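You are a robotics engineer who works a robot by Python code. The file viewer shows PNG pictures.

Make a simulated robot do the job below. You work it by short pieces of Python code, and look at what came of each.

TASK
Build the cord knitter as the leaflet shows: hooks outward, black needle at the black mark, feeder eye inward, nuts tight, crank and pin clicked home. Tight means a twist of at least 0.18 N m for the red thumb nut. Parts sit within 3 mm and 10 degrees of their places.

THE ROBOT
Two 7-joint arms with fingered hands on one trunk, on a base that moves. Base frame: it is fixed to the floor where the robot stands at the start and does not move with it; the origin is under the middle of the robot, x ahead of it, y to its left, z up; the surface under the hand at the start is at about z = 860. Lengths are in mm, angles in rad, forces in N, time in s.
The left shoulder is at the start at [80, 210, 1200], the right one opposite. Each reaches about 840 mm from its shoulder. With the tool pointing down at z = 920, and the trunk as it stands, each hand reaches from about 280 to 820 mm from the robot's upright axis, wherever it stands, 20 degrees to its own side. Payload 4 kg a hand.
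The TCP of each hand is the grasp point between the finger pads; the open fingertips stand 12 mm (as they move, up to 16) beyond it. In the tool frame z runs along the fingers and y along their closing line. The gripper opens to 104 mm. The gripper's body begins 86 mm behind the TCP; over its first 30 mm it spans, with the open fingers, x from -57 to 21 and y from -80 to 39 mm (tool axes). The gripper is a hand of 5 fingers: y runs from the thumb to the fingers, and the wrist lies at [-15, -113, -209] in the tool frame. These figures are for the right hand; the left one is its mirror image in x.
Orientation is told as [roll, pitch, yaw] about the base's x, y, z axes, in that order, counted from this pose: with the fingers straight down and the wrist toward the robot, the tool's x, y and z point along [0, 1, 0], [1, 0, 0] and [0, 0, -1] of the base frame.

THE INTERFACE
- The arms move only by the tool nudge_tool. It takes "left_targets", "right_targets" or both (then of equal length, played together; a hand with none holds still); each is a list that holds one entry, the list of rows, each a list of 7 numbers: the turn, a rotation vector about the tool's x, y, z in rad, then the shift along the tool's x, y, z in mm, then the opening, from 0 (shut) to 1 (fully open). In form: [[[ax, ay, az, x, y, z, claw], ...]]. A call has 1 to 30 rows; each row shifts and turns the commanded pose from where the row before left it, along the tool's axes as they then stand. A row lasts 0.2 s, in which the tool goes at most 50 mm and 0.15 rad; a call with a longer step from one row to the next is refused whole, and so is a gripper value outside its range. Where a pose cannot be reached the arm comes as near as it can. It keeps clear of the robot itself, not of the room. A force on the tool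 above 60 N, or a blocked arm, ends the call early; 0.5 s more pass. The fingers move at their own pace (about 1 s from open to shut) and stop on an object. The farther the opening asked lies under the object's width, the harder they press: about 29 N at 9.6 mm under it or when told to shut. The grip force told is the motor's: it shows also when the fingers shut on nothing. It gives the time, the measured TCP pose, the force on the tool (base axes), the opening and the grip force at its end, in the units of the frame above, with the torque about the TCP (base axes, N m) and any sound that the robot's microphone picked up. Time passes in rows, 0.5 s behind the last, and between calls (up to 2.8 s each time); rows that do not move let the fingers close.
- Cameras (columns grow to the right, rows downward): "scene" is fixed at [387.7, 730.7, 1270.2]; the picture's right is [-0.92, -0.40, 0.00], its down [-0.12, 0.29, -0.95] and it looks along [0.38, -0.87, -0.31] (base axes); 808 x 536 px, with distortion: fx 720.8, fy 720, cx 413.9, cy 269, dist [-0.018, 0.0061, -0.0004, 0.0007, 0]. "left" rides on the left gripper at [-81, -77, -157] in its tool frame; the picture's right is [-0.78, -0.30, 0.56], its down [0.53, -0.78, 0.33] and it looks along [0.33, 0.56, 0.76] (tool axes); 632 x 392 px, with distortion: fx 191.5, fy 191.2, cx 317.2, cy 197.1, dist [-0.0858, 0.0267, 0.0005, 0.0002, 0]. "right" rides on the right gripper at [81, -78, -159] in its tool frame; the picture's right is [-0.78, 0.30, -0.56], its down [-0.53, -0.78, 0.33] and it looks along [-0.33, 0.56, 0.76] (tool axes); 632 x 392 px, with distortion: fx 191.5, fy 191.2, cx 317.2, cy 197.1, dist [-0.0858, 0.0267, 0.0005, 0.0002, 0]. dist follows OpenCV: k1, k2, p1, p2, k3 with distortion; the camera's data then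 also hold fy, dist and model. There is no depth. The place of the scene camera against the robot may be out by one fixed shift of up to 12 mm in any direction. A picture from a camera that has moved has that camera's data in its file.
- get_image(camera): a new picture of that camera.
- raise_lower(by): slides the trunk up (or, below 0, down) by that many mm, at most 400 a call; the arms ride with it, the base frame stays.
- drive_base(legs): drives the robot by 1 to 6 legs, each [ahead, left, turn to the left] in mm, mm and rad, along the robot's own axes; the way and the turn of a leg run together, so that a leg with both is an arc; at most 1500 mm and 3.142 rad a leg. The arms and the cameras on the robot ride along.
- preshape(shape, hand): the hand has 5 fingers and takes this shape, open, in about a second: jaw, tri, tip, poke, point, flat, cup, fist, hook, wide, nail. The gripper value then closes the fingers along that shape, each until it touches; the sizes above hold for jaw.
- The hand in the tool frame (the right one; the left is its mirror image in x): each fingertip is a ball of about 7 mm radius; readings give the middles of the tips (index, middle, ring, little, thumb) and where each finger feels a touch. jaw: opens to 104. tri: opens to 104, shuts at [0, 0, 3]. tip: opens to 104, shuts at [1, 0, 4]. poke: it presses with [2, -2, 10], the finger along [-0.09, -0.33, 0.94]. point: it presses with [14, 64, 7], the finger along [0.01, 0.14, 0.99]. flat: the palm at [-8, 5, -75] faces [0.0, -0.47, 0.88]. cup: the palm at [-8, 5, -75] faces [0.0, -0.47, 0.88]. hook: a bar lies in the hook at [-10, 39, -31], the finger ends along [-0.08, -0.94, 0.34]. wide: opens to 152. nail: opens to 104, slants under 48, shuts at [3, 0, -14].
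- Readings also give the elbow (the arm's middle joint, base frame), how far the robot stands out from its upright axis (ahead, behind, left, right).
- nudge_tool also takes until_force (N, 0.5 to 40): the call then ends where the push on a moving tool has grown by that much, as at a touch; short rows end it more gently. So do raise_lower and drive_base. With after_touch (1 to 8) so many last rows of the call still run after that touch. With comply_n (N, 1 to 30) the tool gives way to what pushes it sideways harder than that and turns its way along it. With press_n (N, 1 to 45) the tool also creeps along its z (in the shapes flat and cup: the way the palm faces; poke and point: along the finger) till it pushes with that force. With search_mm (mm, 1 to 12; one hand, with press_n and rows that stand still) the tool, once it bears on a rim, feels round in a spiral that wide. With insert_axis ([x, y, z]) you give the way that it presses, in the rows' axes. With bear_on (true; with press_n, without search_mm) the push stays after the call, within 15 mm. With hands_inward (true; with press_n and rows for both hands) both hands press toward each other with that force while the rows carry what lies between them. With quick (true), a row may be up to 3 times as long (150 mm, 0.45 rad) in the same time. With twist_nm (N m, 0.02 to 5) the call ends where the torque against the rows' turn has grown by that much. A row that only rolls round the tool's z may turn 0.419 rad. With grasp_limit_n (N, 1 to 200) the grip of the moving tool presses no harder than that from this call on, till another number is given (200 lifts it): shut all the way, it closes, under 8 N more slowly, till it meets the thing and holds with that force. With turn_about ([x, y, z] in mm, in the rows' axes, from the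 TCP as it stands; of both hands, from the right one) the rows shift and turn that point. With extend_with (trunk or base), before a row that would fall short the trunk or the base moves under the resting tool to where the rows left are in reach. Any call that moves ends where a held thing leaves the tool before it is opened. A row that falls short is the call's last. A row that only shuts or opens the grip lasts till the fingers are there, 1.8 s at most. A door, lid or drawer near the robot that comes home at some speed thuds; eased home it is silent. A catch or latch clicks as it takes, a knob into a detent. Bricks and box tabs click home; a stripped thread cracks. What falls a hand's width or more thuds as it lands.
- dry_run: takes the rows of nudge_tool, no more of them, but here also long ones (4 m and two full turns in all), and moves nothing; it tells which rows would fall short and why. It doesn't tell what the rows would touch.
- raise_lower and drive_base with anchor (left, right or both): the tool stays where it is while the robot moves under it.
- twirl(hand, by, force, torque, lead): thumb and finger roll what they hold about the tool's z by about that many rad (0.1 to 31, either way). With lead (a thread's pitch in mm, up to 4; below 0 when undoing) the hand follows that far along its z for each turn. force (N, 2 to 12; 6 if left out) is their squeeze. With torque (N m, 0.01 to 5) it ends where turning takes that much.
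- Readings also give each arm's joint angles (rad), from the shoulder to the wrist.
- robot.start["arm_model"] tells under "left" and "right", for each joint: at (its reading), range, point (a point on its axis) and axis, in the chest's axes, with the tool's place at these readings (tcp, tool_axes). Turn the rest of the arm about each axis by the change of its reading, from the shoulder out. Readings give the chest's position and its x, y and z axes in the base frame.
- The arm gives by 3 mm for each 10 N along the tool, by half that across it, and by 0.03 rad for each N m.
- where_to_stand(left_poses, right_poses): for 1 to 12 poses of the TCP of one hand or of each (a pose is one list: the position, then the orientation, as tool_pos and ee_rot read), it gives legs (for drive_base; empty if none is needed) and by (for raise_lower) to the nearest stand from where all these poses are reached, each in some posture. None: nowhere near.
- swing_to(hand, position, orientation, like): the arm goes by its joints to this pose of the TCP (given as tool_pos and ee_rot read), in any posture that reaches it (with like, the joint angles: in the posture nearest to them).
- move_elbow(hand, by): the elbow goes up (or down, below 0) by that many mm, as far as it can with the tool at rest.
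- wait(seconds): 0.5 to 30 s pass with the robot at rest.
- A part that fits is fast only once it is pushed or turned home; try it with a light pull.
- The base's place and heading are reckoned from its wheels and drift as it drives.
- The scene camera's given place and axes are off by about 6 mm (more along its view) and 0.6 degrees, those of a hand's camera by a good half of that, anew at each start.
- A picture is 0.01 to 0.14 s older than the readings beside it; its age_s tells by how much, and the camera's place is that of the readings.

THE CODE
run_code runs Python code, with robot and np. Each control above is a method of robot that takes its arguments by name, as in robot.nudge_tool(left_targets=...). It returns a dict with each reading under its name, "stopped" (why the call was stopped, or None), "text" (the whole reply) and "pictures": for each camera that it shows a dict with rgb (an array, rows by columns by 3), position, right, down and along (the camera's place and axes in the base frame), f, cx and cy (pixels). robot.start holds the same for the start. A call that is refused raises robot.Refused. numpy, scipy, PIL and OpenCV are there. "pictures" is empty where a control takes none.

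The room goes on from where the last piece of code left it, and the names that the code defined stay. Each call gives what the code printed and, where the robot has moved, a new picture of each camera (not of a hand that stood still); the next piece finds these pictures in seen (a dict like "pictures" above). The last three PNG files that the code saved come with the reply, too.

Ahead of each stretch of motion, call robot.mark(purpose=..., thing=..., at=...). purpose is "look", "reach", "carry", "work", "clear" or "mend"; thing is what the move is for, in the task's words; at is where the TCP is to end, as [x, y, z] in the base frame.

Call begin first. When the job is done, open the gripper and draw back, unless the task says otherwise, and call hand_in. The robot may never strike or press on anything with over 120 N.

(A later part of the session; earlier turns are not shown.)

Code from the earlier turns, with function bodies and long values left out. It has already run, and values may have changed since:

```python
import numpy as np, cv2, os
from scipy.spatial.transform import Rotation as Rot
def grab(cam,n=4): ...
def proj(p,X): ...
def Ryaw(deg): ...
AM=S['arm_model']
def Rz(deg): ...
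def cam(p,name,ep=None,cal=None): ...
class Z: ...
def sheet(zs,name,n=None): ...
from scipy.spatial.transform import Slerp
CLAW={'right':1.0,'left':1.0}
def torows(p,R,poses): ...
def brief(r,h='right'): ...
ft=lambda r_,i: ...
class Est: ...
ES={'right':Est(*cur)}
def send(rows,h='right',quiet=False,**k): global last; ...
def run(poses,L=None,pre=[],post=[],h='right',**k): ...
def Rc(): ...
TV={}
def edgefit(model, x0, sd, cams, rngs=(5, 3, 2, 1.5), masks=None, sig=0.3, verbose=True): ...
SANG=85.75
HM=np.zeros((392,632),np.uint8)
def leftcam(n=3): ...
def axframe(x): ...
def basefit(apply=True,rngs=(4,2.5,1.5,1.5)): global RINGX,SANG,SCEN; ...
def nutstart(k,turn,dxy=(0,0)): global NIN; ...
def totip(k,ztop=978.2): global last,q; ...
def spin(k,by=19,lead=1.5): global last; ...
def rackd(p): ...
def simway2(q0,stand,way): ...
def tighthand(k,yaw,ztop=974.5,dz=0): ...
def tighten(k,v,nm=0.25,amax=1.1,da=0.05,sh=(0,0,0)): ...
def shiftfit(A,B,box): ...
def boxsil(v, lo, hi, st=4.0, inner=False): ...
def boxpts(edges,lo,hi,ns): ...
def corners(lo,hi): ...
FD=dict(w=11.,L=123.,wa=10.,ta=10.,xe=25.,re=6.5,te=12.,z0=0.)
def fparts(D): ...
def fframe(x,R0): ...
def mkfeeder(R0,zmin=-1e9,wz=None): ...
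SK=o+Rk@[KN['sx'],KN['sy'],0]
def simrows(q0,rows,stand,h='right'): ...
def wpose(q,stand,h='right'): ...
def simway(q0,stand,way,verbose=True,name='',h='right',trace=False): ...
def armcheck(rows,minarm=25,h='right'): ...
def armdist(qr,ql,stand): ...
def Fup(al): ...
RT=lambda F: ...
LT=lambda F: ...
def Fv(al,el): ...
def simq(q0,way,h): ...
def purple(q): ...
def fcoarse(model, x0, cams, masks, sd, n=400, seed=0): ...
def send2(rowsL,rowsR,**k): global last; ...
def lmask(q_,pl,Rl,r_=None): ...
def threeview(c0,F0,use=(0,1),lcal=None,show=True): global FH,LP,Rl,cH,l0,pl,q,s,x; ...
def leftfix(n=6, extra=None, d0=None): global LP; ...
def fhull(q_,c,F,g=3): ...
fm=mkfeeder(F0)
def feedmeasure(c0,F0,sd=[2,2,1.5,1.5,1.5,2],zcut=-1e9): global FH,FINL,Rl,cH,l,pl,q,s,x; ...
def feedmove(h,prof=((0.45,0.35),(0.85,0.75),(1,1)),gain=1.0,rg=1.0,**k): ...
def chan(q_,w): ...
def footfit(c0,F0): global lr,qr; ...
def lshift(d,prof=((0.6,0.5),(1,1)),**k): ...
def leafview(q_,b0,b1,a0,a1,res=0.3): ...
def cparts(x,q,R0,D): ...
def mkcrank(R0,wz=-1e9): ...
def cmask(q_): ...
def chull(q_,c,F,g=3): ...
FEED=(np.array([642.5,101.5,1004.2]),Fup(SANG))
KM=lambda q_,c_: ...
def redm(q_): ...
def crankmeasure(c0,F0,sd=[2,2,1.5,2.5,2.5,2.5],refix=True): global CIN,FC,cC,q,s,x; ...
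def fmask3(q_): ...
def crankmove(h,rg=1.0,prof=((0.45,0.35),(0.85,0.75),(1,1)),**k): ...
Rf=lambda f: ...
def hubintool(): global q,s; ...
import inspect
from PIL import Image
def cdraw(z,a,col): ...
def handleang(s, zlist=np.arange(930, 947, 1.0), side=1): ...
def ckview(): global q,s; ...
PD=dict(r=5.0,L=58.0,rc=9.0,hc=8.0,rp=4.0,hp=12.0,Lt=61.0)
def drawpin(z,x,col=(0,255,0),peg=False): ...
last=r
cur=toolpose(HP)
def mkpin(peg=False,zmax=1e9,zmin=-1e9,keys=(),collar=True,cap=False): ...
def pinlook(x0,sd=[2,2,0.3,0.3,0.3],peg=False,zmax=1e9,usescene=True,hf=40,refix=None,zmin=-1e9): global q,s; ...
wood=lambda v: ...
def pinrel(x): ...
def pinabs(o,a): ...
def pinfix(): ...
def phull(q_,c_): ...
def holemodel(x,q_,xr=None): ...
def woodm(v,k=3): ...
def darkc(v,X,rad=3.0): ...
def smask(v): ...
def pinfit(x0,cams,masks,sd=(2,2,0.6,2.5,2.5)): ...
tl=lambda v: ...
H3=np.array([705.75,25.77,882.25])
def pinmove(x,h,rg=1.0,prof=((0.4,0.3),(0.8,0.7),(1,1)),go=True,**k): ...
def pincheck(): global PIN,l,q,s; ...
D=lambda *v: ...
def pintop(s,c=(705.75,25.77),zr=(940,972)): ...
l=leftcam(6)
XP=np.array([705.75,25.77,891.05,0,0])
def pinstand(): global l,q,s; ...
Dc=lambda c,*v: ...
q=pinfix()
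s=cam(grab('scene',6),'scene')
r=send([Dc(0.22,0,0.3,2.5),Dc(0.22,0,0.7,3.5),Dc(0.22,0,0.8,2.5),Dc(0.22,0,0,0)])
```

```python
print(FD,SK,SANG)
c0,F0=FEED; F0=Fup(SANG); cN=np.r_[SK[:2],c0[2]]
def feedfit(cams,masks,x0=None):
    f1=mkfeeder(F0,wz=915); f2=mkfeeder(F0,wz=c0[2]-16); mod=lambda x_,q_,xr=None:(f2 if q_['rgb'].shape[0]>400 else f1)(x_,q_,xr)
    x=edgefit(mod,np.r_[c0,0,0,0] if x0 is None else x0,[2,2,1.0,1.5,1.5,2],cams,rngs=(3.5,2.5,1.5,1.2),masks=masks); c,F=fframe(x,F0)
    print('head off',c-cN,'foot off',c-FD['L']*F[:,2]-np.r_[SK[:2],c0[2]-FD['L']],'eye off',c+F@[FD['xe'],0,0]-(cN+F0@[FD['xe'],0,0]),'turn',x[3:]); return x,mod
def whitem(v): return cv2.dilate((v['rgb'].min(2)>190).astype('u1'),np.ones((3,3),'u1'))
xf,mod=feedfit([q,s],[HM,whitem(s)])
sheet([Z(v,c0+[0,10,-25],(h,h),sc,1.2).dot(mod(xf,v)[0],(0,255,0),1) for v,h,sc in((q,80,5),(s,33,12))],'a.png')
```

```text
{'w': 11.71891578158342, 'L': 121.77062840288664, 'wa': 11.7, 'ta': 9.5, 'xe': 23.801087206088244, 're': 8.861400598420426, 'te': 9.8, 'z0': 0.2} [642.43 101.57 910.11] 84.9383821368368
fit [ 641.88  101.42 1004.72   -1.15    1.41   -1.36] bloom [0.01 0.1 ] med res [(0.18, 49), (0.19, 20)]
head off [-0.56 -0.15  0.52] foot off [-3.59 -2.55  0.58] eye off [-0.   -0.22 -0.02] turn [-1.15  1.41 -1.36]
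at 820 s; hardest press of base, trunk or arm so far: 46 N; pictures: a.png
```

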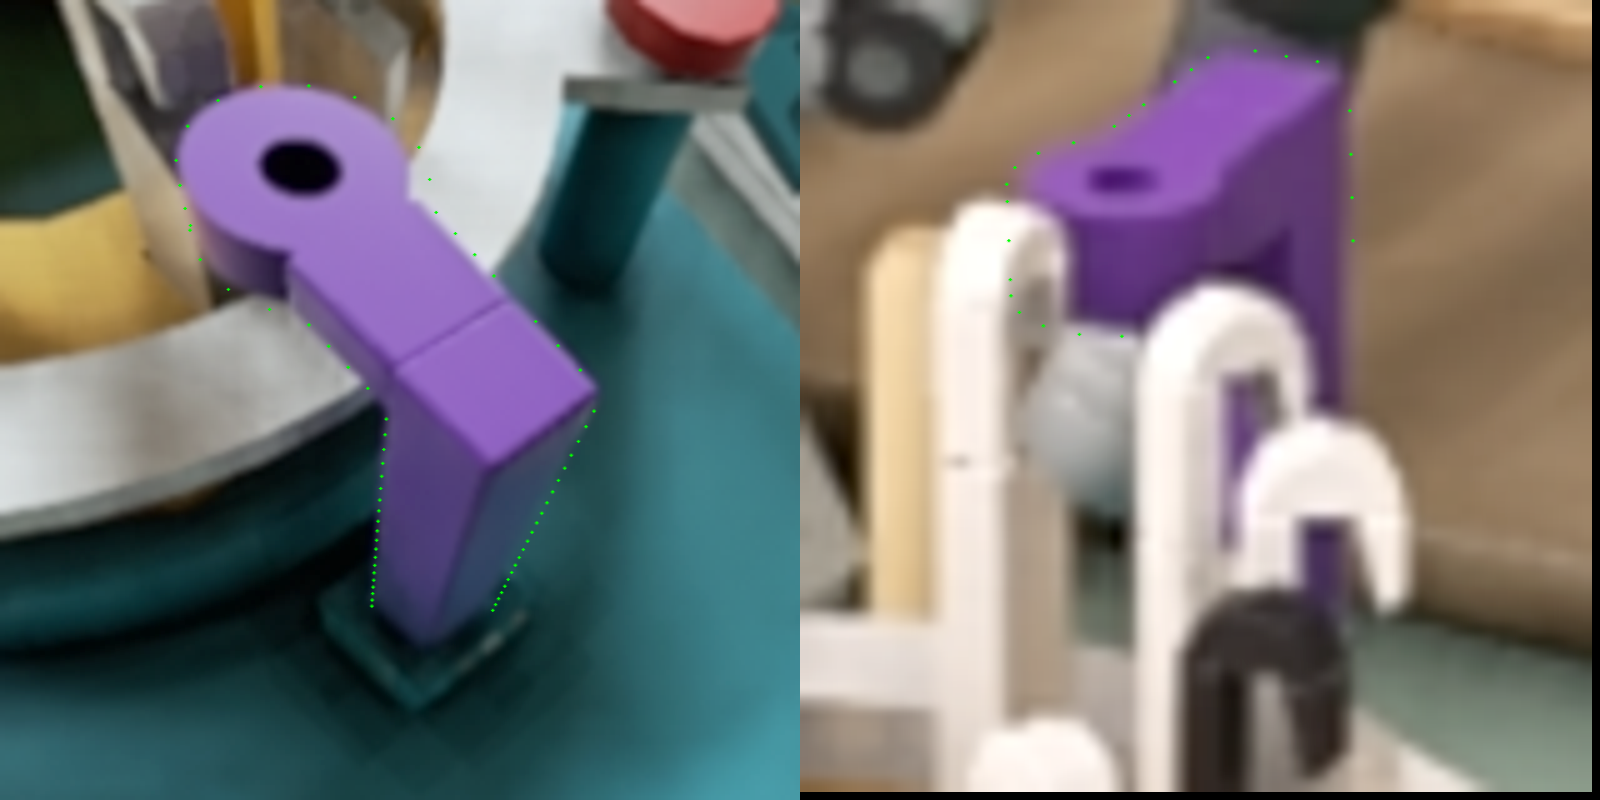

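```python
PD.update(rt=3.0,Lt=61.5)
def mkpin2(keys=()):
    m0=mkpin(keys=keys)
    def model(x,q_,xr=None):
        P,T=m0(x,q_,xr)
        if q_['rgb'].shape[0]>400: return P,T
        D_=dict(PD); D_.update(dict(zip(keys,x[5:]))); c,R_=axframe(x); v=R_.T@(q_['position']-c); t=np.arctan2(v[1],v[0])+np.pi+np.radians(np.linspace(-45,45,9))
        return np.vstack([P,c+np.c_[D_['rt']*np.cos(t),D_['rt']*np.sin(t),0*t+D_['Lt']]@R_.T]),np.vstack([T,np.c_[-np.sin(t),np.cos(t),0*t]@R_.T])
    return model
zs=[]
for k in('pinh','F5p','F5h','nut2h'):
    v=TV[k]; xx=edgefit(mkpin2(('Lt',)),[837,-401.3,889.3,0,0,61.5],[2,2,0.05,0.05,0.05,3],[v],rngs=(2,1.5,1.2)); zs.append(Z(v,xx[:3]+[0,0,35],33,12,1.1).dot(mkpin2(('Lt',))(xx,v)[0],(0,0,255),1))
sheet(zs,'a.png',2)
```

```text
fit [ 836.99 -401.59  889.3     0.     -0.     61.28] bloom [-0.15] med res [(0.11, 54)]
fit [ 837.4  -400.8   889.3    -0.     -0.     60.61] bloom [-0.21] med res [(0.19, 40)]
fit [ 837.55 -400.53  889.3     0.     -0.     60.54] bloom [-0.26] med res [(0.13, 43)]
fit [ 837.89 -399.83  889.3     0.     -0.01   63.19] bloom [0.35] med res [(0.11, 51)]
at 820 s; hardest press of base, trunk or arm so far: 46 N; pictures: a.png
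```

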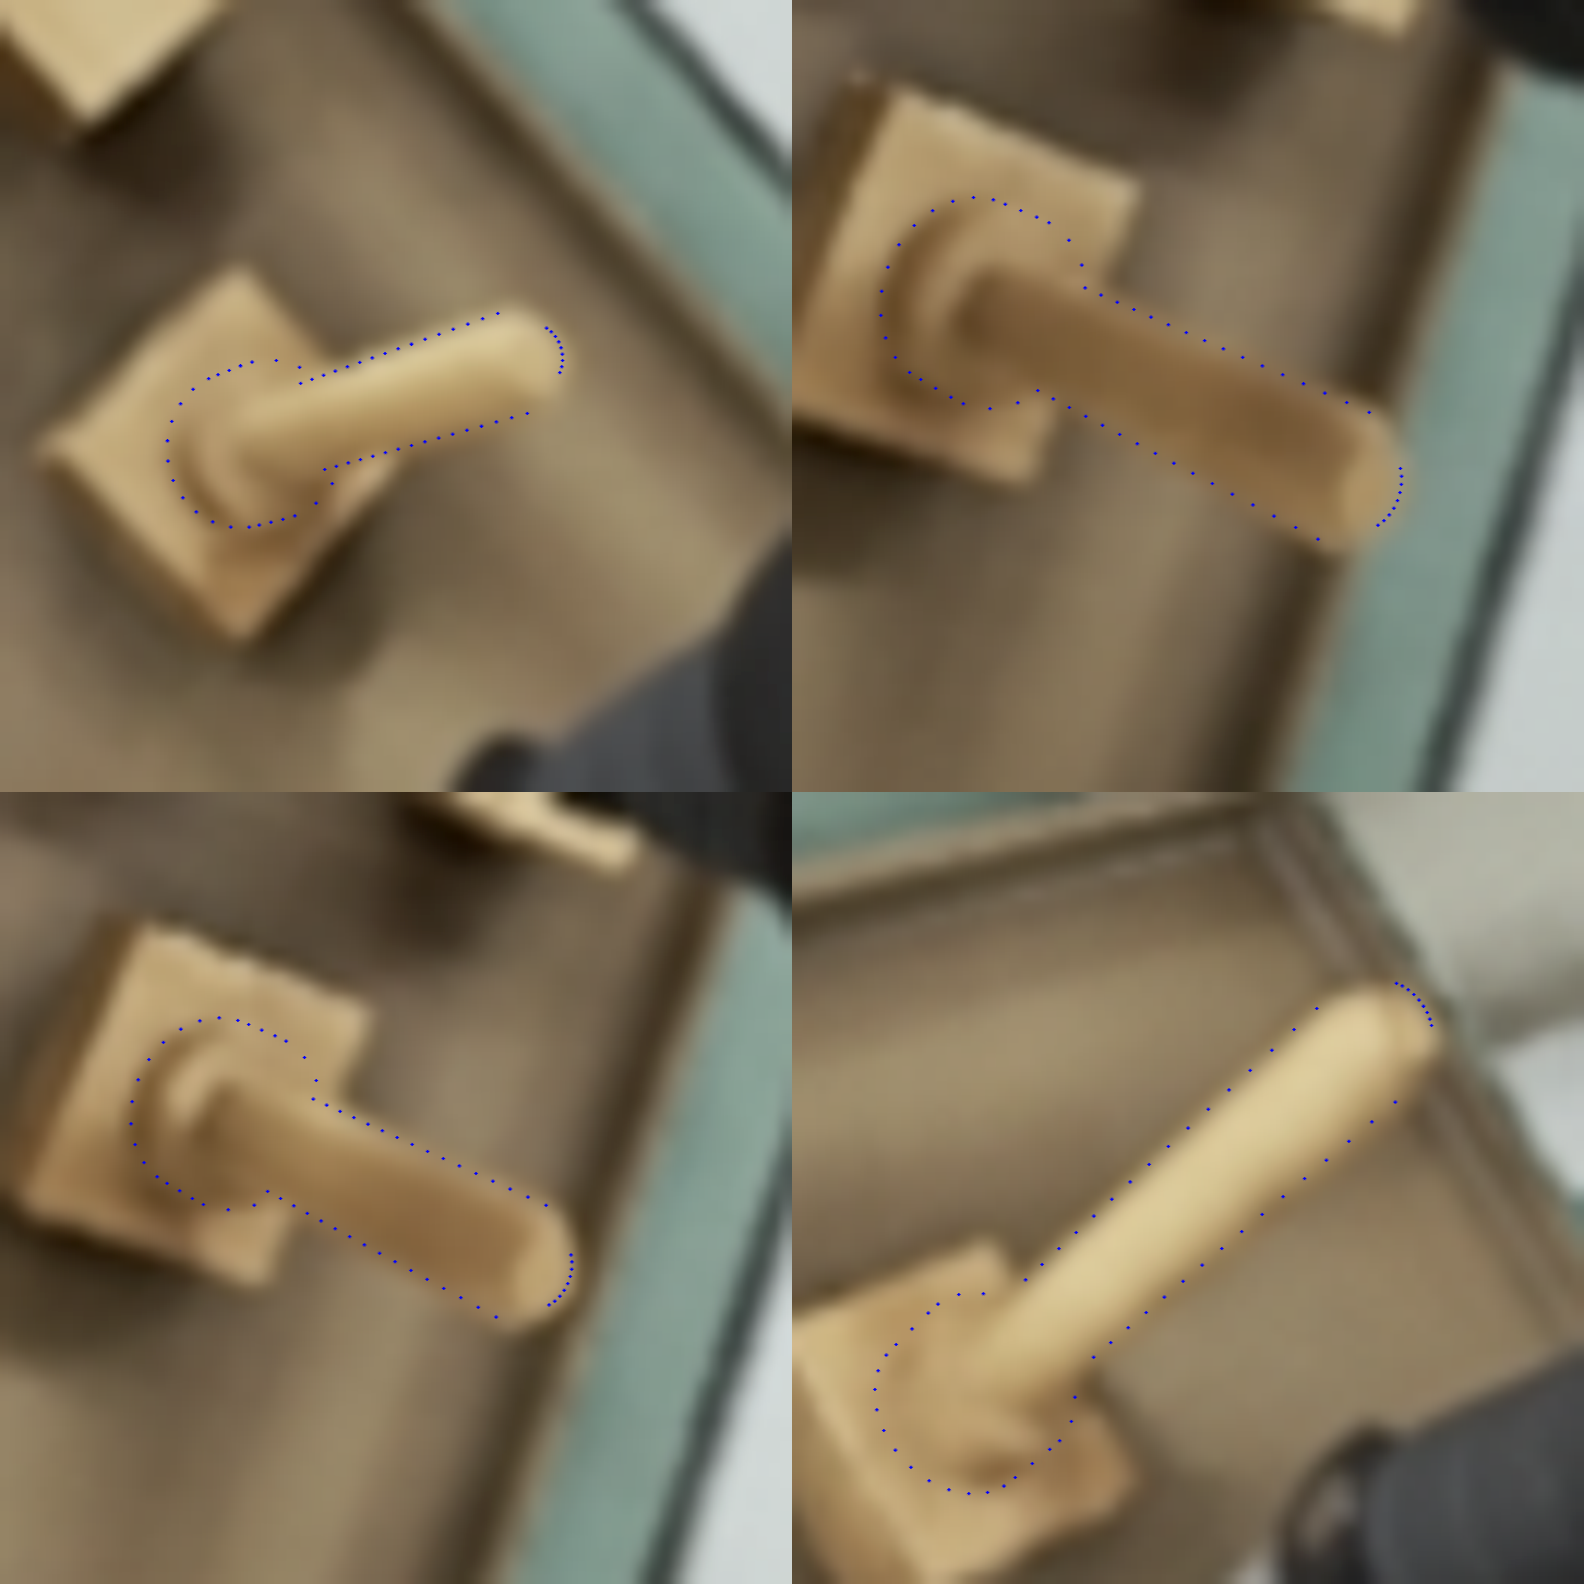

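```python
PD['Lt']=61.2; m2=mkpin2()
def p2x(y):
    a=axframe(np.r_[0,0,0,y[3],y[4]])[1][:,2]; return np.r_[H3+[y[0],y[1],-5]+(13.8+y[2])*a,y[3],y[4]]
def pinlean(y0=np.zeros(5),new=True):
    global q,s,l
    if new: q=pinfix(); s=cam(grab('scene',6),'scene'); l=leftcam(6); l['cx']+=-0.4; l['cy']+=0.3
    mod=lambda y,q_,yr=None:m2(p2x(y),q_)
    y0=np.array(y0,float); y0[:3]=0
    y=edgefit(mod,y0,[0.35,0.35,1.0,4,4],[q,wood(s)],rngs=(2.5,1.5,1.2),masks=[fmask3(q),fmask3(s)|smask(s)]); x=p2x(y); o,a=pinrel(x); g=o+a*(3.3-o[2])/a[2]; c,Rp=axframe(x)
    print('h %.1f tilt %.1f top off'%(y[2],np.hypot(y[3],y[4])),(c+61*Rp[:,2]-H3)[:2],'at pads',g,'tcp',cur[0],'top edge',pintop(s,zr=(945,957.5))[0])
    zs=[]
    for v,hf in((q,33),(s,40),(l,25)):
        z=drawpin(Z(v,XP[:3]+[0,0,30],hf,400//hf,1.1),XP).dot(m2(x,v)[0],(0,0,255),1)
        for i in(0,4): z.ball(cur[0]+cur[1]@ft(last,i),7,(255,0,255))
        zs.append(z)
    z=Z(s,XP[:3]+[0,0,50],25,16,1.1)
    for zz in(953.7,958.7): z.line([[705.75-7,25.77-3,zz],[705.75+7,25.77+3,zz]],(0,255,0))
    zs.append(z); sheet(zs,'a.png',2); return y,g
y,g=pinlean([0,0,0,-3.5,-2.5],new=False)
```

```text
fit [ 0.31 -0.08  0.8  -3.53 -1.63] bloom [-0.33  0.06] med res [(0.21, 61), (0.03, 15)]
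h 0.8 tilt 3.9 top off [-1.84  4.57] at pads [ 3.48 -2.35  3.3 ] tcp [707.4   26.12 935.34] top edge 952.3000000000017
at 820 s; hardest press of base, trunk or arm so far: 46 N; pictures: a.png
```

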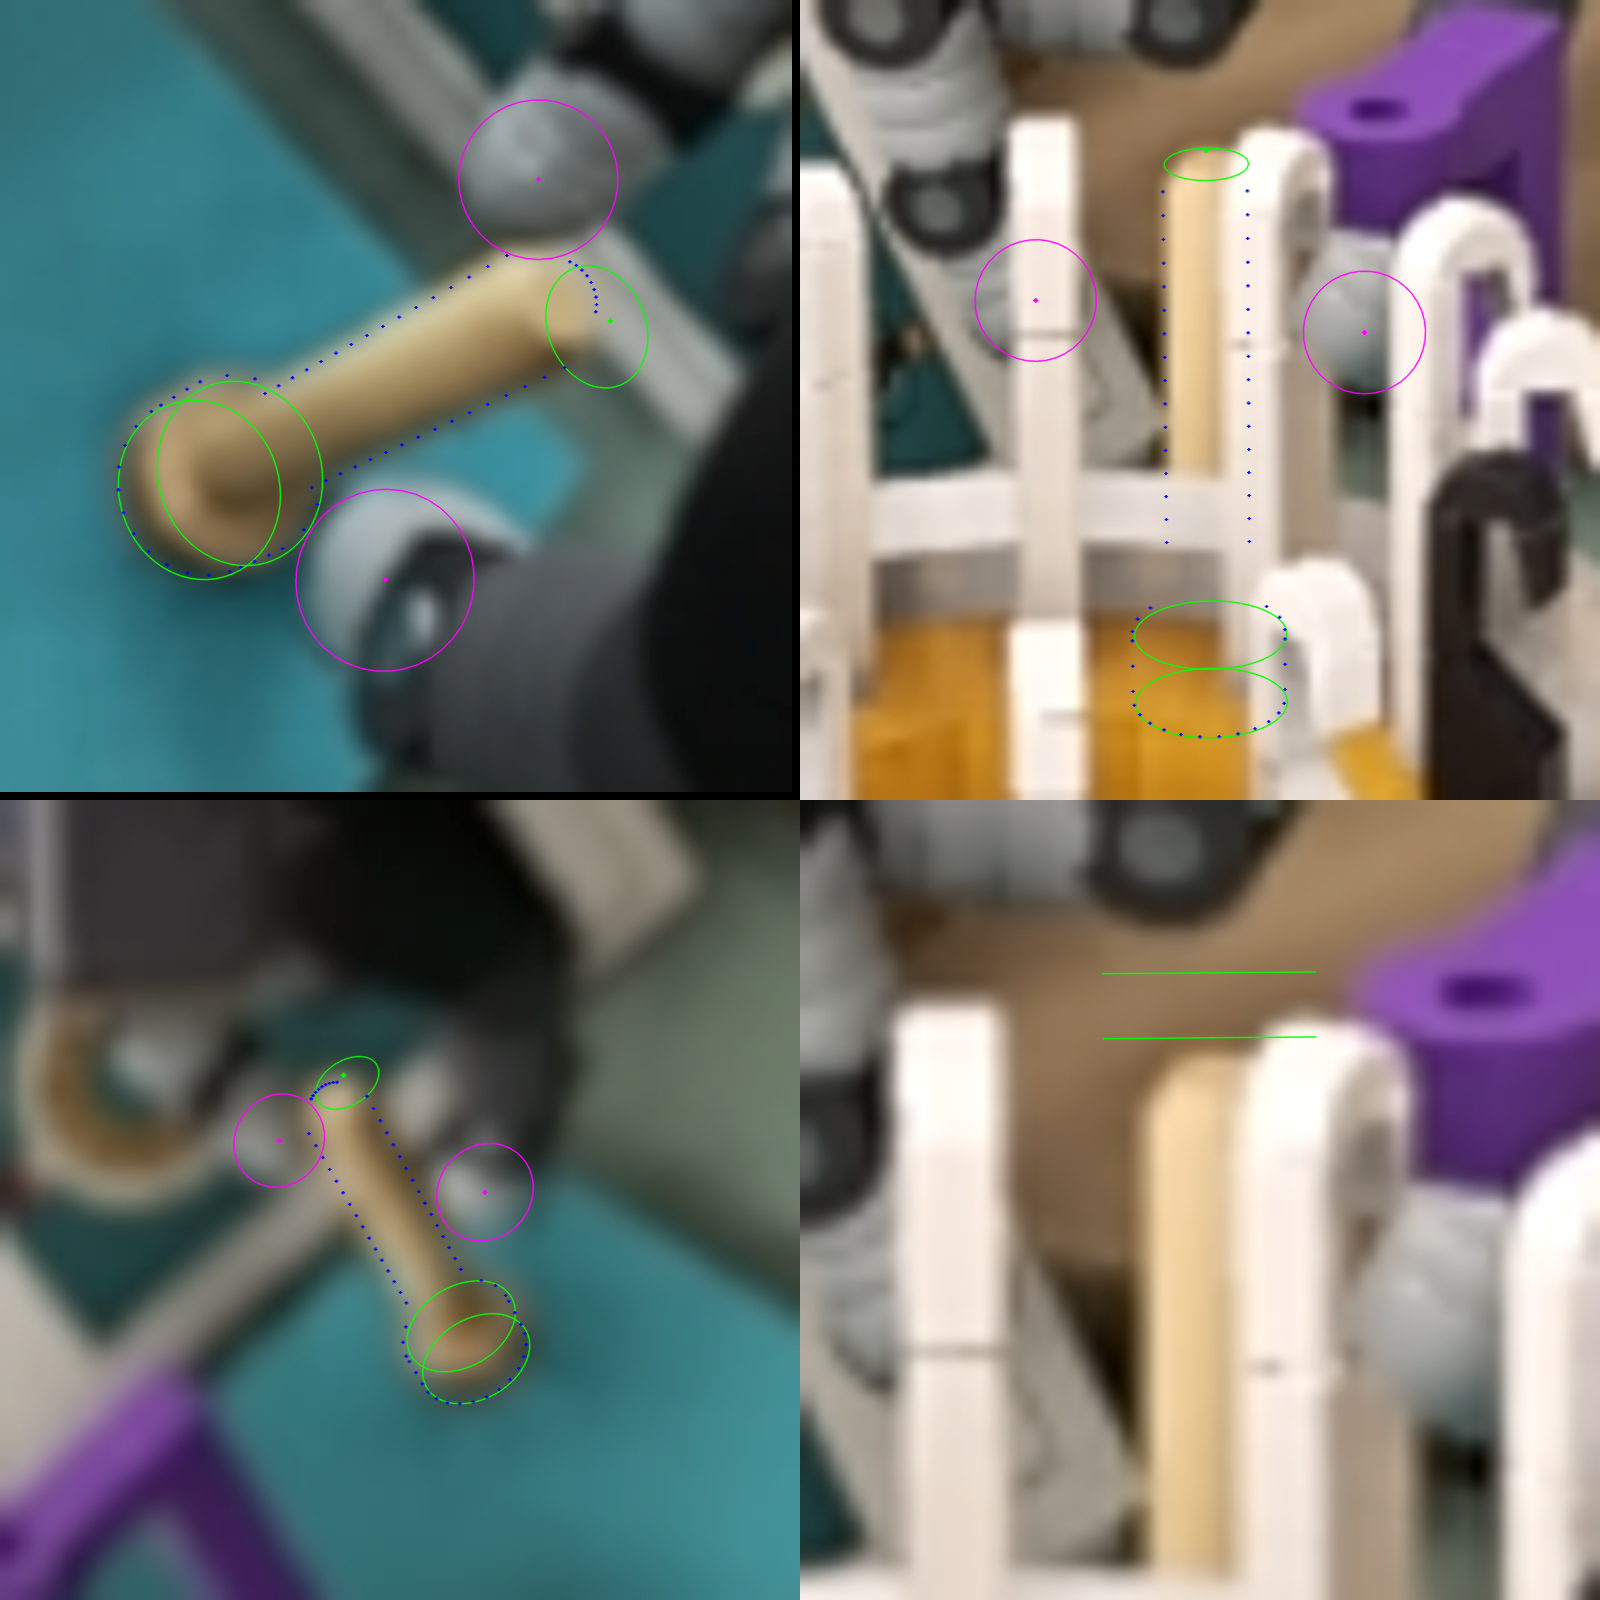

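```python
c,Rp=axframe(p2x(y)); top=c+61.2*Rp[:,2]; print(top)
R=Rc(); p=cur[0]; ES['right']=Est(p,R); ES['right'].L=0; Rn=Ryaw(12); pg=top+[0,0,13+7]-Rn@[2.6,0.3,3.4]; print(pg)
robot.mark(purpose='mend',thing='pin',at=(pg-[0,0,13]).tolist())
Sl=Slerp([0,1],Rot.from_matrix([R,Rn])); d=pg-p
r=run([(p+[l_*d[0],l_*d[1],a*d[2]],Sl(l_).as_matrix(),c_) for a,l_,c_ in((0.15,0.1,0.22),(0.45,0.3,0.22),(0.75,0.6,0.22),(0.93,0.9,0.2),(1,1,0.2))],L=0); print(r.get('heard'),r.get('right_touch'))
r=robot.preshape(shape='poke',hand='right'); last=r; CLAW['right']=1.0; brief(r); print(r['right_fingertips'],r.get('right_touch'),r.get('heard'))
def phull(q_,c_):
    m=np.zeros(q_['rgb'].shape[:2],np.uint8); t=np.linspace(0,2*np.pi,16)[:,None]
    cv2.fillConvexPoly(m,cv2.convexHull(np.vstack([proj(q_,H3+[0,0,zz]+12*(np.cos(t)*[1,0,0]+np.sin(t)*[0,1,0])) for zz in(0,72)]).round().astype('i4')),1); return m
y,g=pinlean(y)
```

```text
[703.9   30.35 952.87]
[704.15  27.75 976.27]
t 821.6 stop None pos [703.7  25.1 973.8] rpy [ 0.17 -0.11 11.63] F [-0.3, -1.0, -0.6] M [0.0, 0.01, 0.01] w 18.3 g 0.0 elbow [565.1, -306.3, 1115.1] q [-1.852, -0.777, 1.543, 1.85, 0.187, -1.508, 1.189] tips [-0.1, 15.9, 4.5] [1.1, -17.1, 3.4] {'right hand out of reach, approached as far as the arm can': 'row 5 (row 5: joint 1 at its end (1 is at the shoulder); short by 3.0 mm and 0.0 rad)', "right joints allow a turn about the tool's z of": [0.0, -1.745], 'hardest press of base, trunk or arm so far': '46 N', 'stops so far': 1}
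None None
t 823.2 stop None pos [703.9  25.1 973.7] rpy [ 0.17 -0.11 11.63] F [-0.1, -0.1, -0.7] M [0.01, 0.01, 0.02] w 0.3 g 0.1 elbow [565.1, -306.3, 1115.1] q [-1.852, -0.777, 1.545, 1.85, 0.187, -1.508, 1.187] tips [2.0, 4.3, 3.9] [11.2, -1.1, -39.2] {'hardest press of base, trunk or arm so far': '46 N', 'stops so far': 1}
[[2.0, 4.3, 3.9], [-8.9, -2.6, -42.4], [-25.0, -6.8, -52.9], [-39.6, -8.8, -56.8], [11.2, -1.1, -39.2]] None None
cam [0.03 0.07 0.06] [ 0.24  0.01 -0.62] {'boss': (24, 0.54), 'plate': (40, 0.06), 'so': (7, 0.67)}
fit [ 0.28 -0.08  0.12 -3.65 -1.88] bloom [-0.2  -0.06] med res [(0.11, 61), (0.04, 15)]
h 0.1 tilt 4.1 top off [-2.17  4.69] at pads [6.62 0.92 3.3 ] tcp [703.45  24.89 972.63] top edge 952.2000000000016
at 823 s; hardest press of base, trunk or arm so far: 46 N; pictures: scene, right, a.png
```

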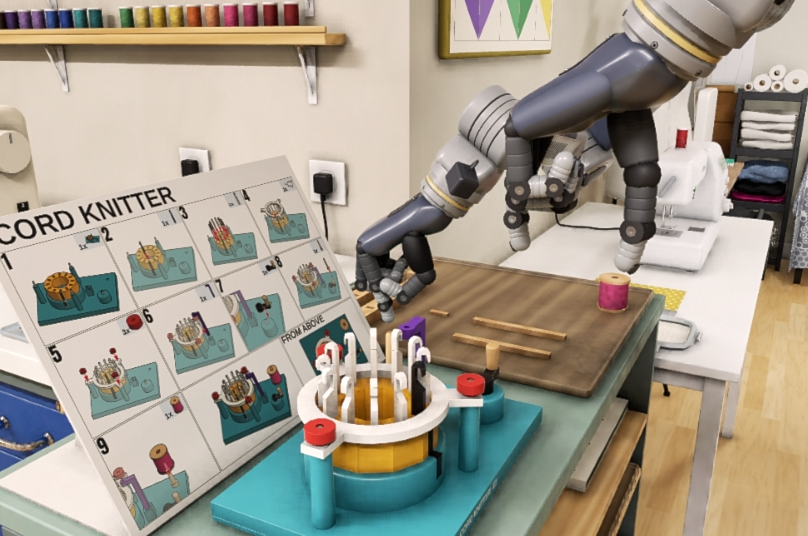

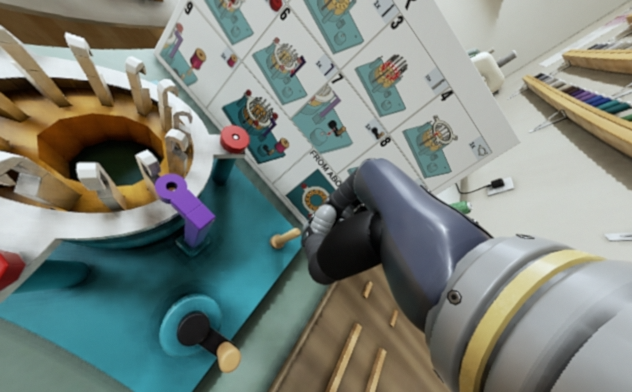

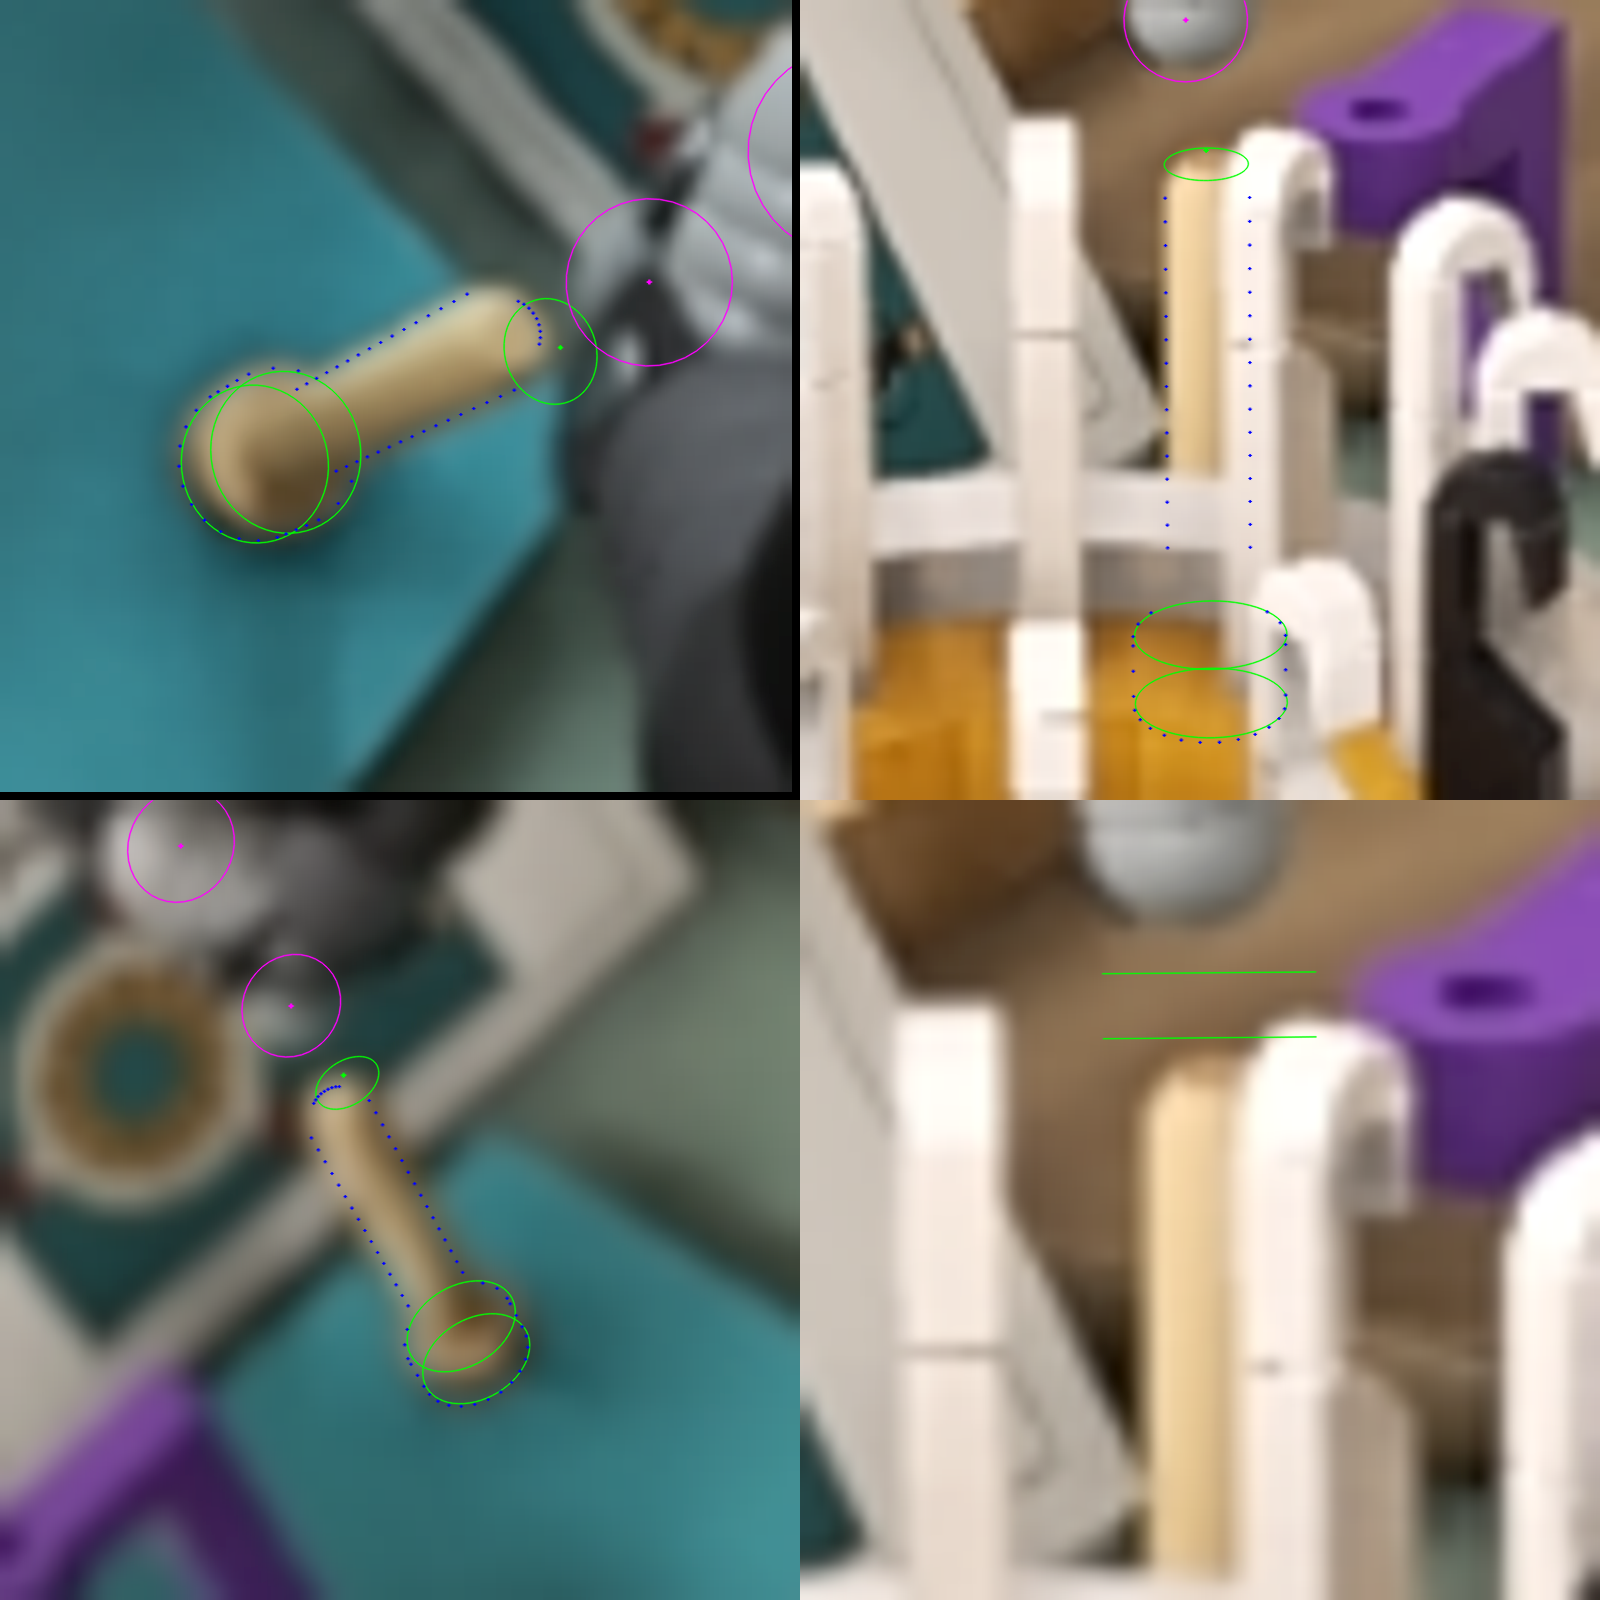

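```python
R=Rc(); print(R,cur[1])
for rows in ([Dc(1.0,0,0,0)],[Dc(1.0,-3.8,0.3,-9.5)],[Dc(1.0,-3.8,3.2,-6.5)],[Dc(1.0,-3.8,3.2,-6.5),Dc(1.0,0,0,-6)]):
    print(robot.dry_run(right_targets=[rows])['text'][:420]); print('--')
print(np.array(AM['right']['range']).T)
```

```text
[[-0.2   0.98  0.  ]
 [ 0.98  0.2   0.  ]
 [ 0.    0.   -1.  ]] [[-0.2   0.98  0.  ]
 [ 0.98  0.2   0.  ]
 [ 0.    0.   -1.  ]]
every row is in reach
right fingertips at the last pose, as now bent (base frame): [[709.0, 28.0, 969.0], [704.0, 16.0, 1015.0], [703.0, 0.0, 1026.0], [704.0, -14.0, 1030.0], [702.0, 36.0, 1012.0]]
--
every row is in reach
right fingertips at the last pose, as now bent (base frame): [[705.0, 29.0, 959.0], [700.0, 17.0, 1005.0], [700.0, 0.0, 1016.0], [701.0, -14.0, 1020.0], [698.0, 37.0, 1002.0]]
--
right hand would fall short: row 1 (row 1: joint 1 at its end (1 is at the shoulder); short by 3.0 mm and 0.0 rad; another posture of the arm reaches the last pose; with extend_with the robot looks for a place from which the rows are in reach)
right fingertips at the last pose, as now bent (base frame): [[705.0, 32.0, 962.0], [700.0, 19.0, 1008.0], [700.0, 3.0, 1019.0], [701.0, -11.0, 1023.0], [698.0, 39.0, 1005.0]]
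--
right hand would fall short: row 1 (row 1: joint 1 at its end (1 is at the shoulder); short by 3.0 mm and 0.0 rad; another posture of the arm reaches the last pose; with extend_with the robot looks for a place from which the rows are in reach)
right fingertips at the last pose, as now bent (base frame): [[705.0, 32.0, 956.0], [700.0, 19.0, 1002.0], [700.0, 3.0, 1013.0], [701.0, -11.0, 1017.0], [698.0, 39.0, 999.0]]
--
[[-1.87 -1.15 -2.57  0.03 -2.86 -2.01 -3.  ]
 [ 1.87  2.16  2.57  2.57  2.86  2.01  3.  ]]
at 823 s; hardest press of base, trunk or arm so far: 46 N; pictures: scene
```

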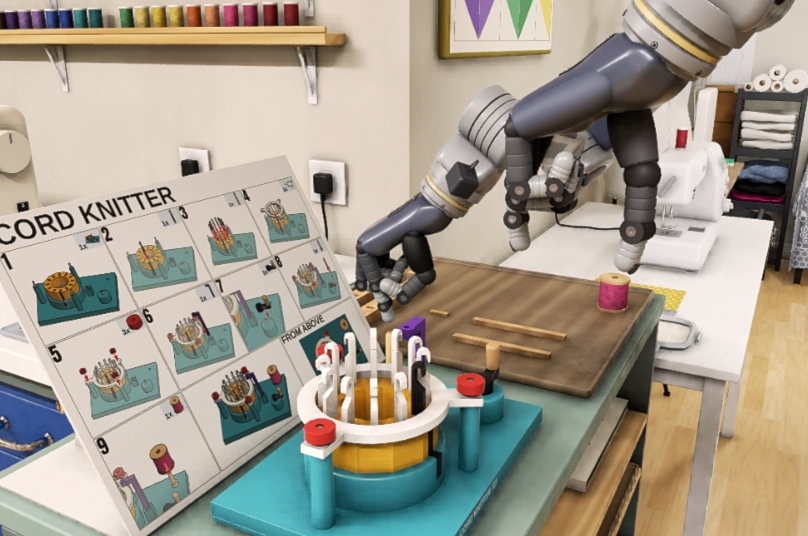

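```python
ftip=np.array([2.0,4.3,3.9]); p=cur[0]; R=Rc(); b0=p+cur[1]@ftip; c,Rp=axframe(p2x(y)); top=c+61.2*Rp[:,2]; print(b0,top)
def pokerows(dy,tgt,prof=((0.35,0.2),(0.75,0.6),(1,1))):
    poses=[]
    for a,l_ in prof:
        Q=Rz(dy*a)@R; poses.append((b0+l_*(tgt-b0)-Q@ftip,Q,1.0))
    return torows(p,R,poses)
tgt=top+[-0.15,0.35,7+3.0]
for dy in(10,16,20):
    rows=pokerows(dy,tgt); print(dy,robot.dry_run(right_targets=[rows+[[0,0,0,0,0,6,1.0]]])['text'].split('\n')[0]); armcheck(rows)
```

```text
[707.27  27.73 968.75] [703.57  30.47 952.17]
10 every row is in reach
arm: err 0.0 clear 139 (spool) lim 0.05 elbow [ 563. -323. 1127.] q [-1.77 -0.8   1.48  1.86  0.25 -1.36  1.05]
16 every row is in reach
arm: err 0.0 clear 139 (spool) lim 0.06 elbow [ 564. -334. 1133.] q [-1.73 -0.83  1.46  1.86  0.32 -1.28  0.95]
20 every row is in reach
arm: err 0.0 clear 140 (spool) lim 0.08 elbow [ 565. -341. 1138.] q [-1.7  -0.85  1.44  1.86  0.36 -1.23  0.88]
at 823 s; hardest press of base, trunk or arm so far: 46 N; pictures: scene
```

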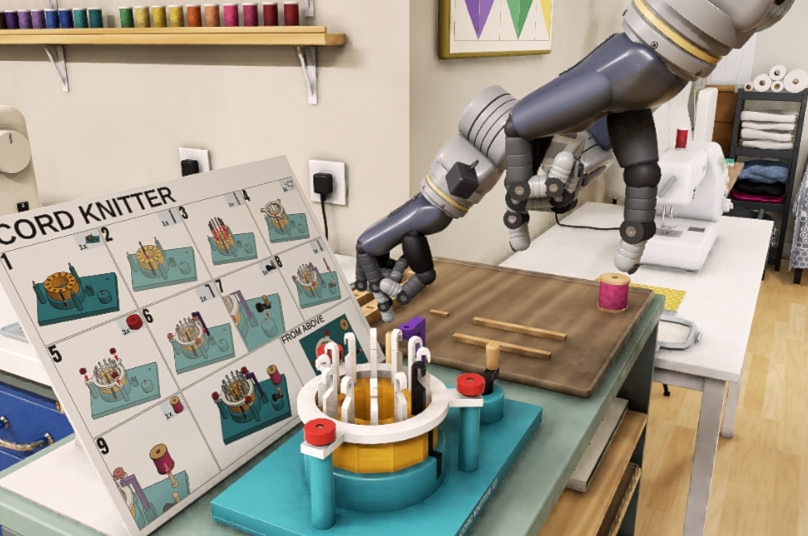

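```python
ES['right']=Est(p,R); ES['right'].L=0
r=send(pokerows(12,tgt),until_force=3); print(r.get('right_touch'),r.get('heard'),r['right_fingertips'])
y,g=pinlean(y); c,Rp=axframe(p2x(y)); top=c+61.2*Rp[:,2]; b0=cur[0]+cur[1]@ftip; print('ball-top',b0-top)
```

```text
t 824.2 stop None pos [701.5  27.8 965.2] rpy [ 0.06 -0.4  23.84] F [-0.8, -0.8, 0.2] M [-0.01, 0.0, 0.01] w 0.3 g 0.0 elbow [563.0, -328.1, 1123.6] q [-1.756, -0.808, 1.473, 1.862, 0.267, -1.335, 1.009] tips [3.3, -2.5, 2.3] [6.5, -2.8, -41.0] {"right joints allow a turn about the tool's z of": [0.175, -1.571], 'hardest press of base, trunk or arm so far': '46 N', 'stops so far': 1}
None None [[3.3, -2.5, 2.3], [-8.1, -4.1, -47.5], [-25.0, -7.1, -55.0], [-37.8, -8.9, -62.6], [6.5, -2.8, -41.0]]
cam [ 0.14 -0.01  0.05] [ 0.5   0.6  -0.94] {'boss': (28, 0.27), 'plate': (48, 0.07), 'so': (2, 0.77)}
fit [ 0.35  0.06  0.66 -3.78 -1.97] bloom [-0.22 -0.02] med res [(0.13, 51), (0.05, 15)]
h 0.7 tilt 4.3 top off [-2.24  5.03] at pads [2.41 3.18 3.3 ] tcp [701.19  28.   966.3 ] top edge 949.9000000000011
ball-top [0.84 0.76 9.72]
at 824 s; hardest press of base, trunk or arm so far: 46 N; pictures: scene, right, a.png
```

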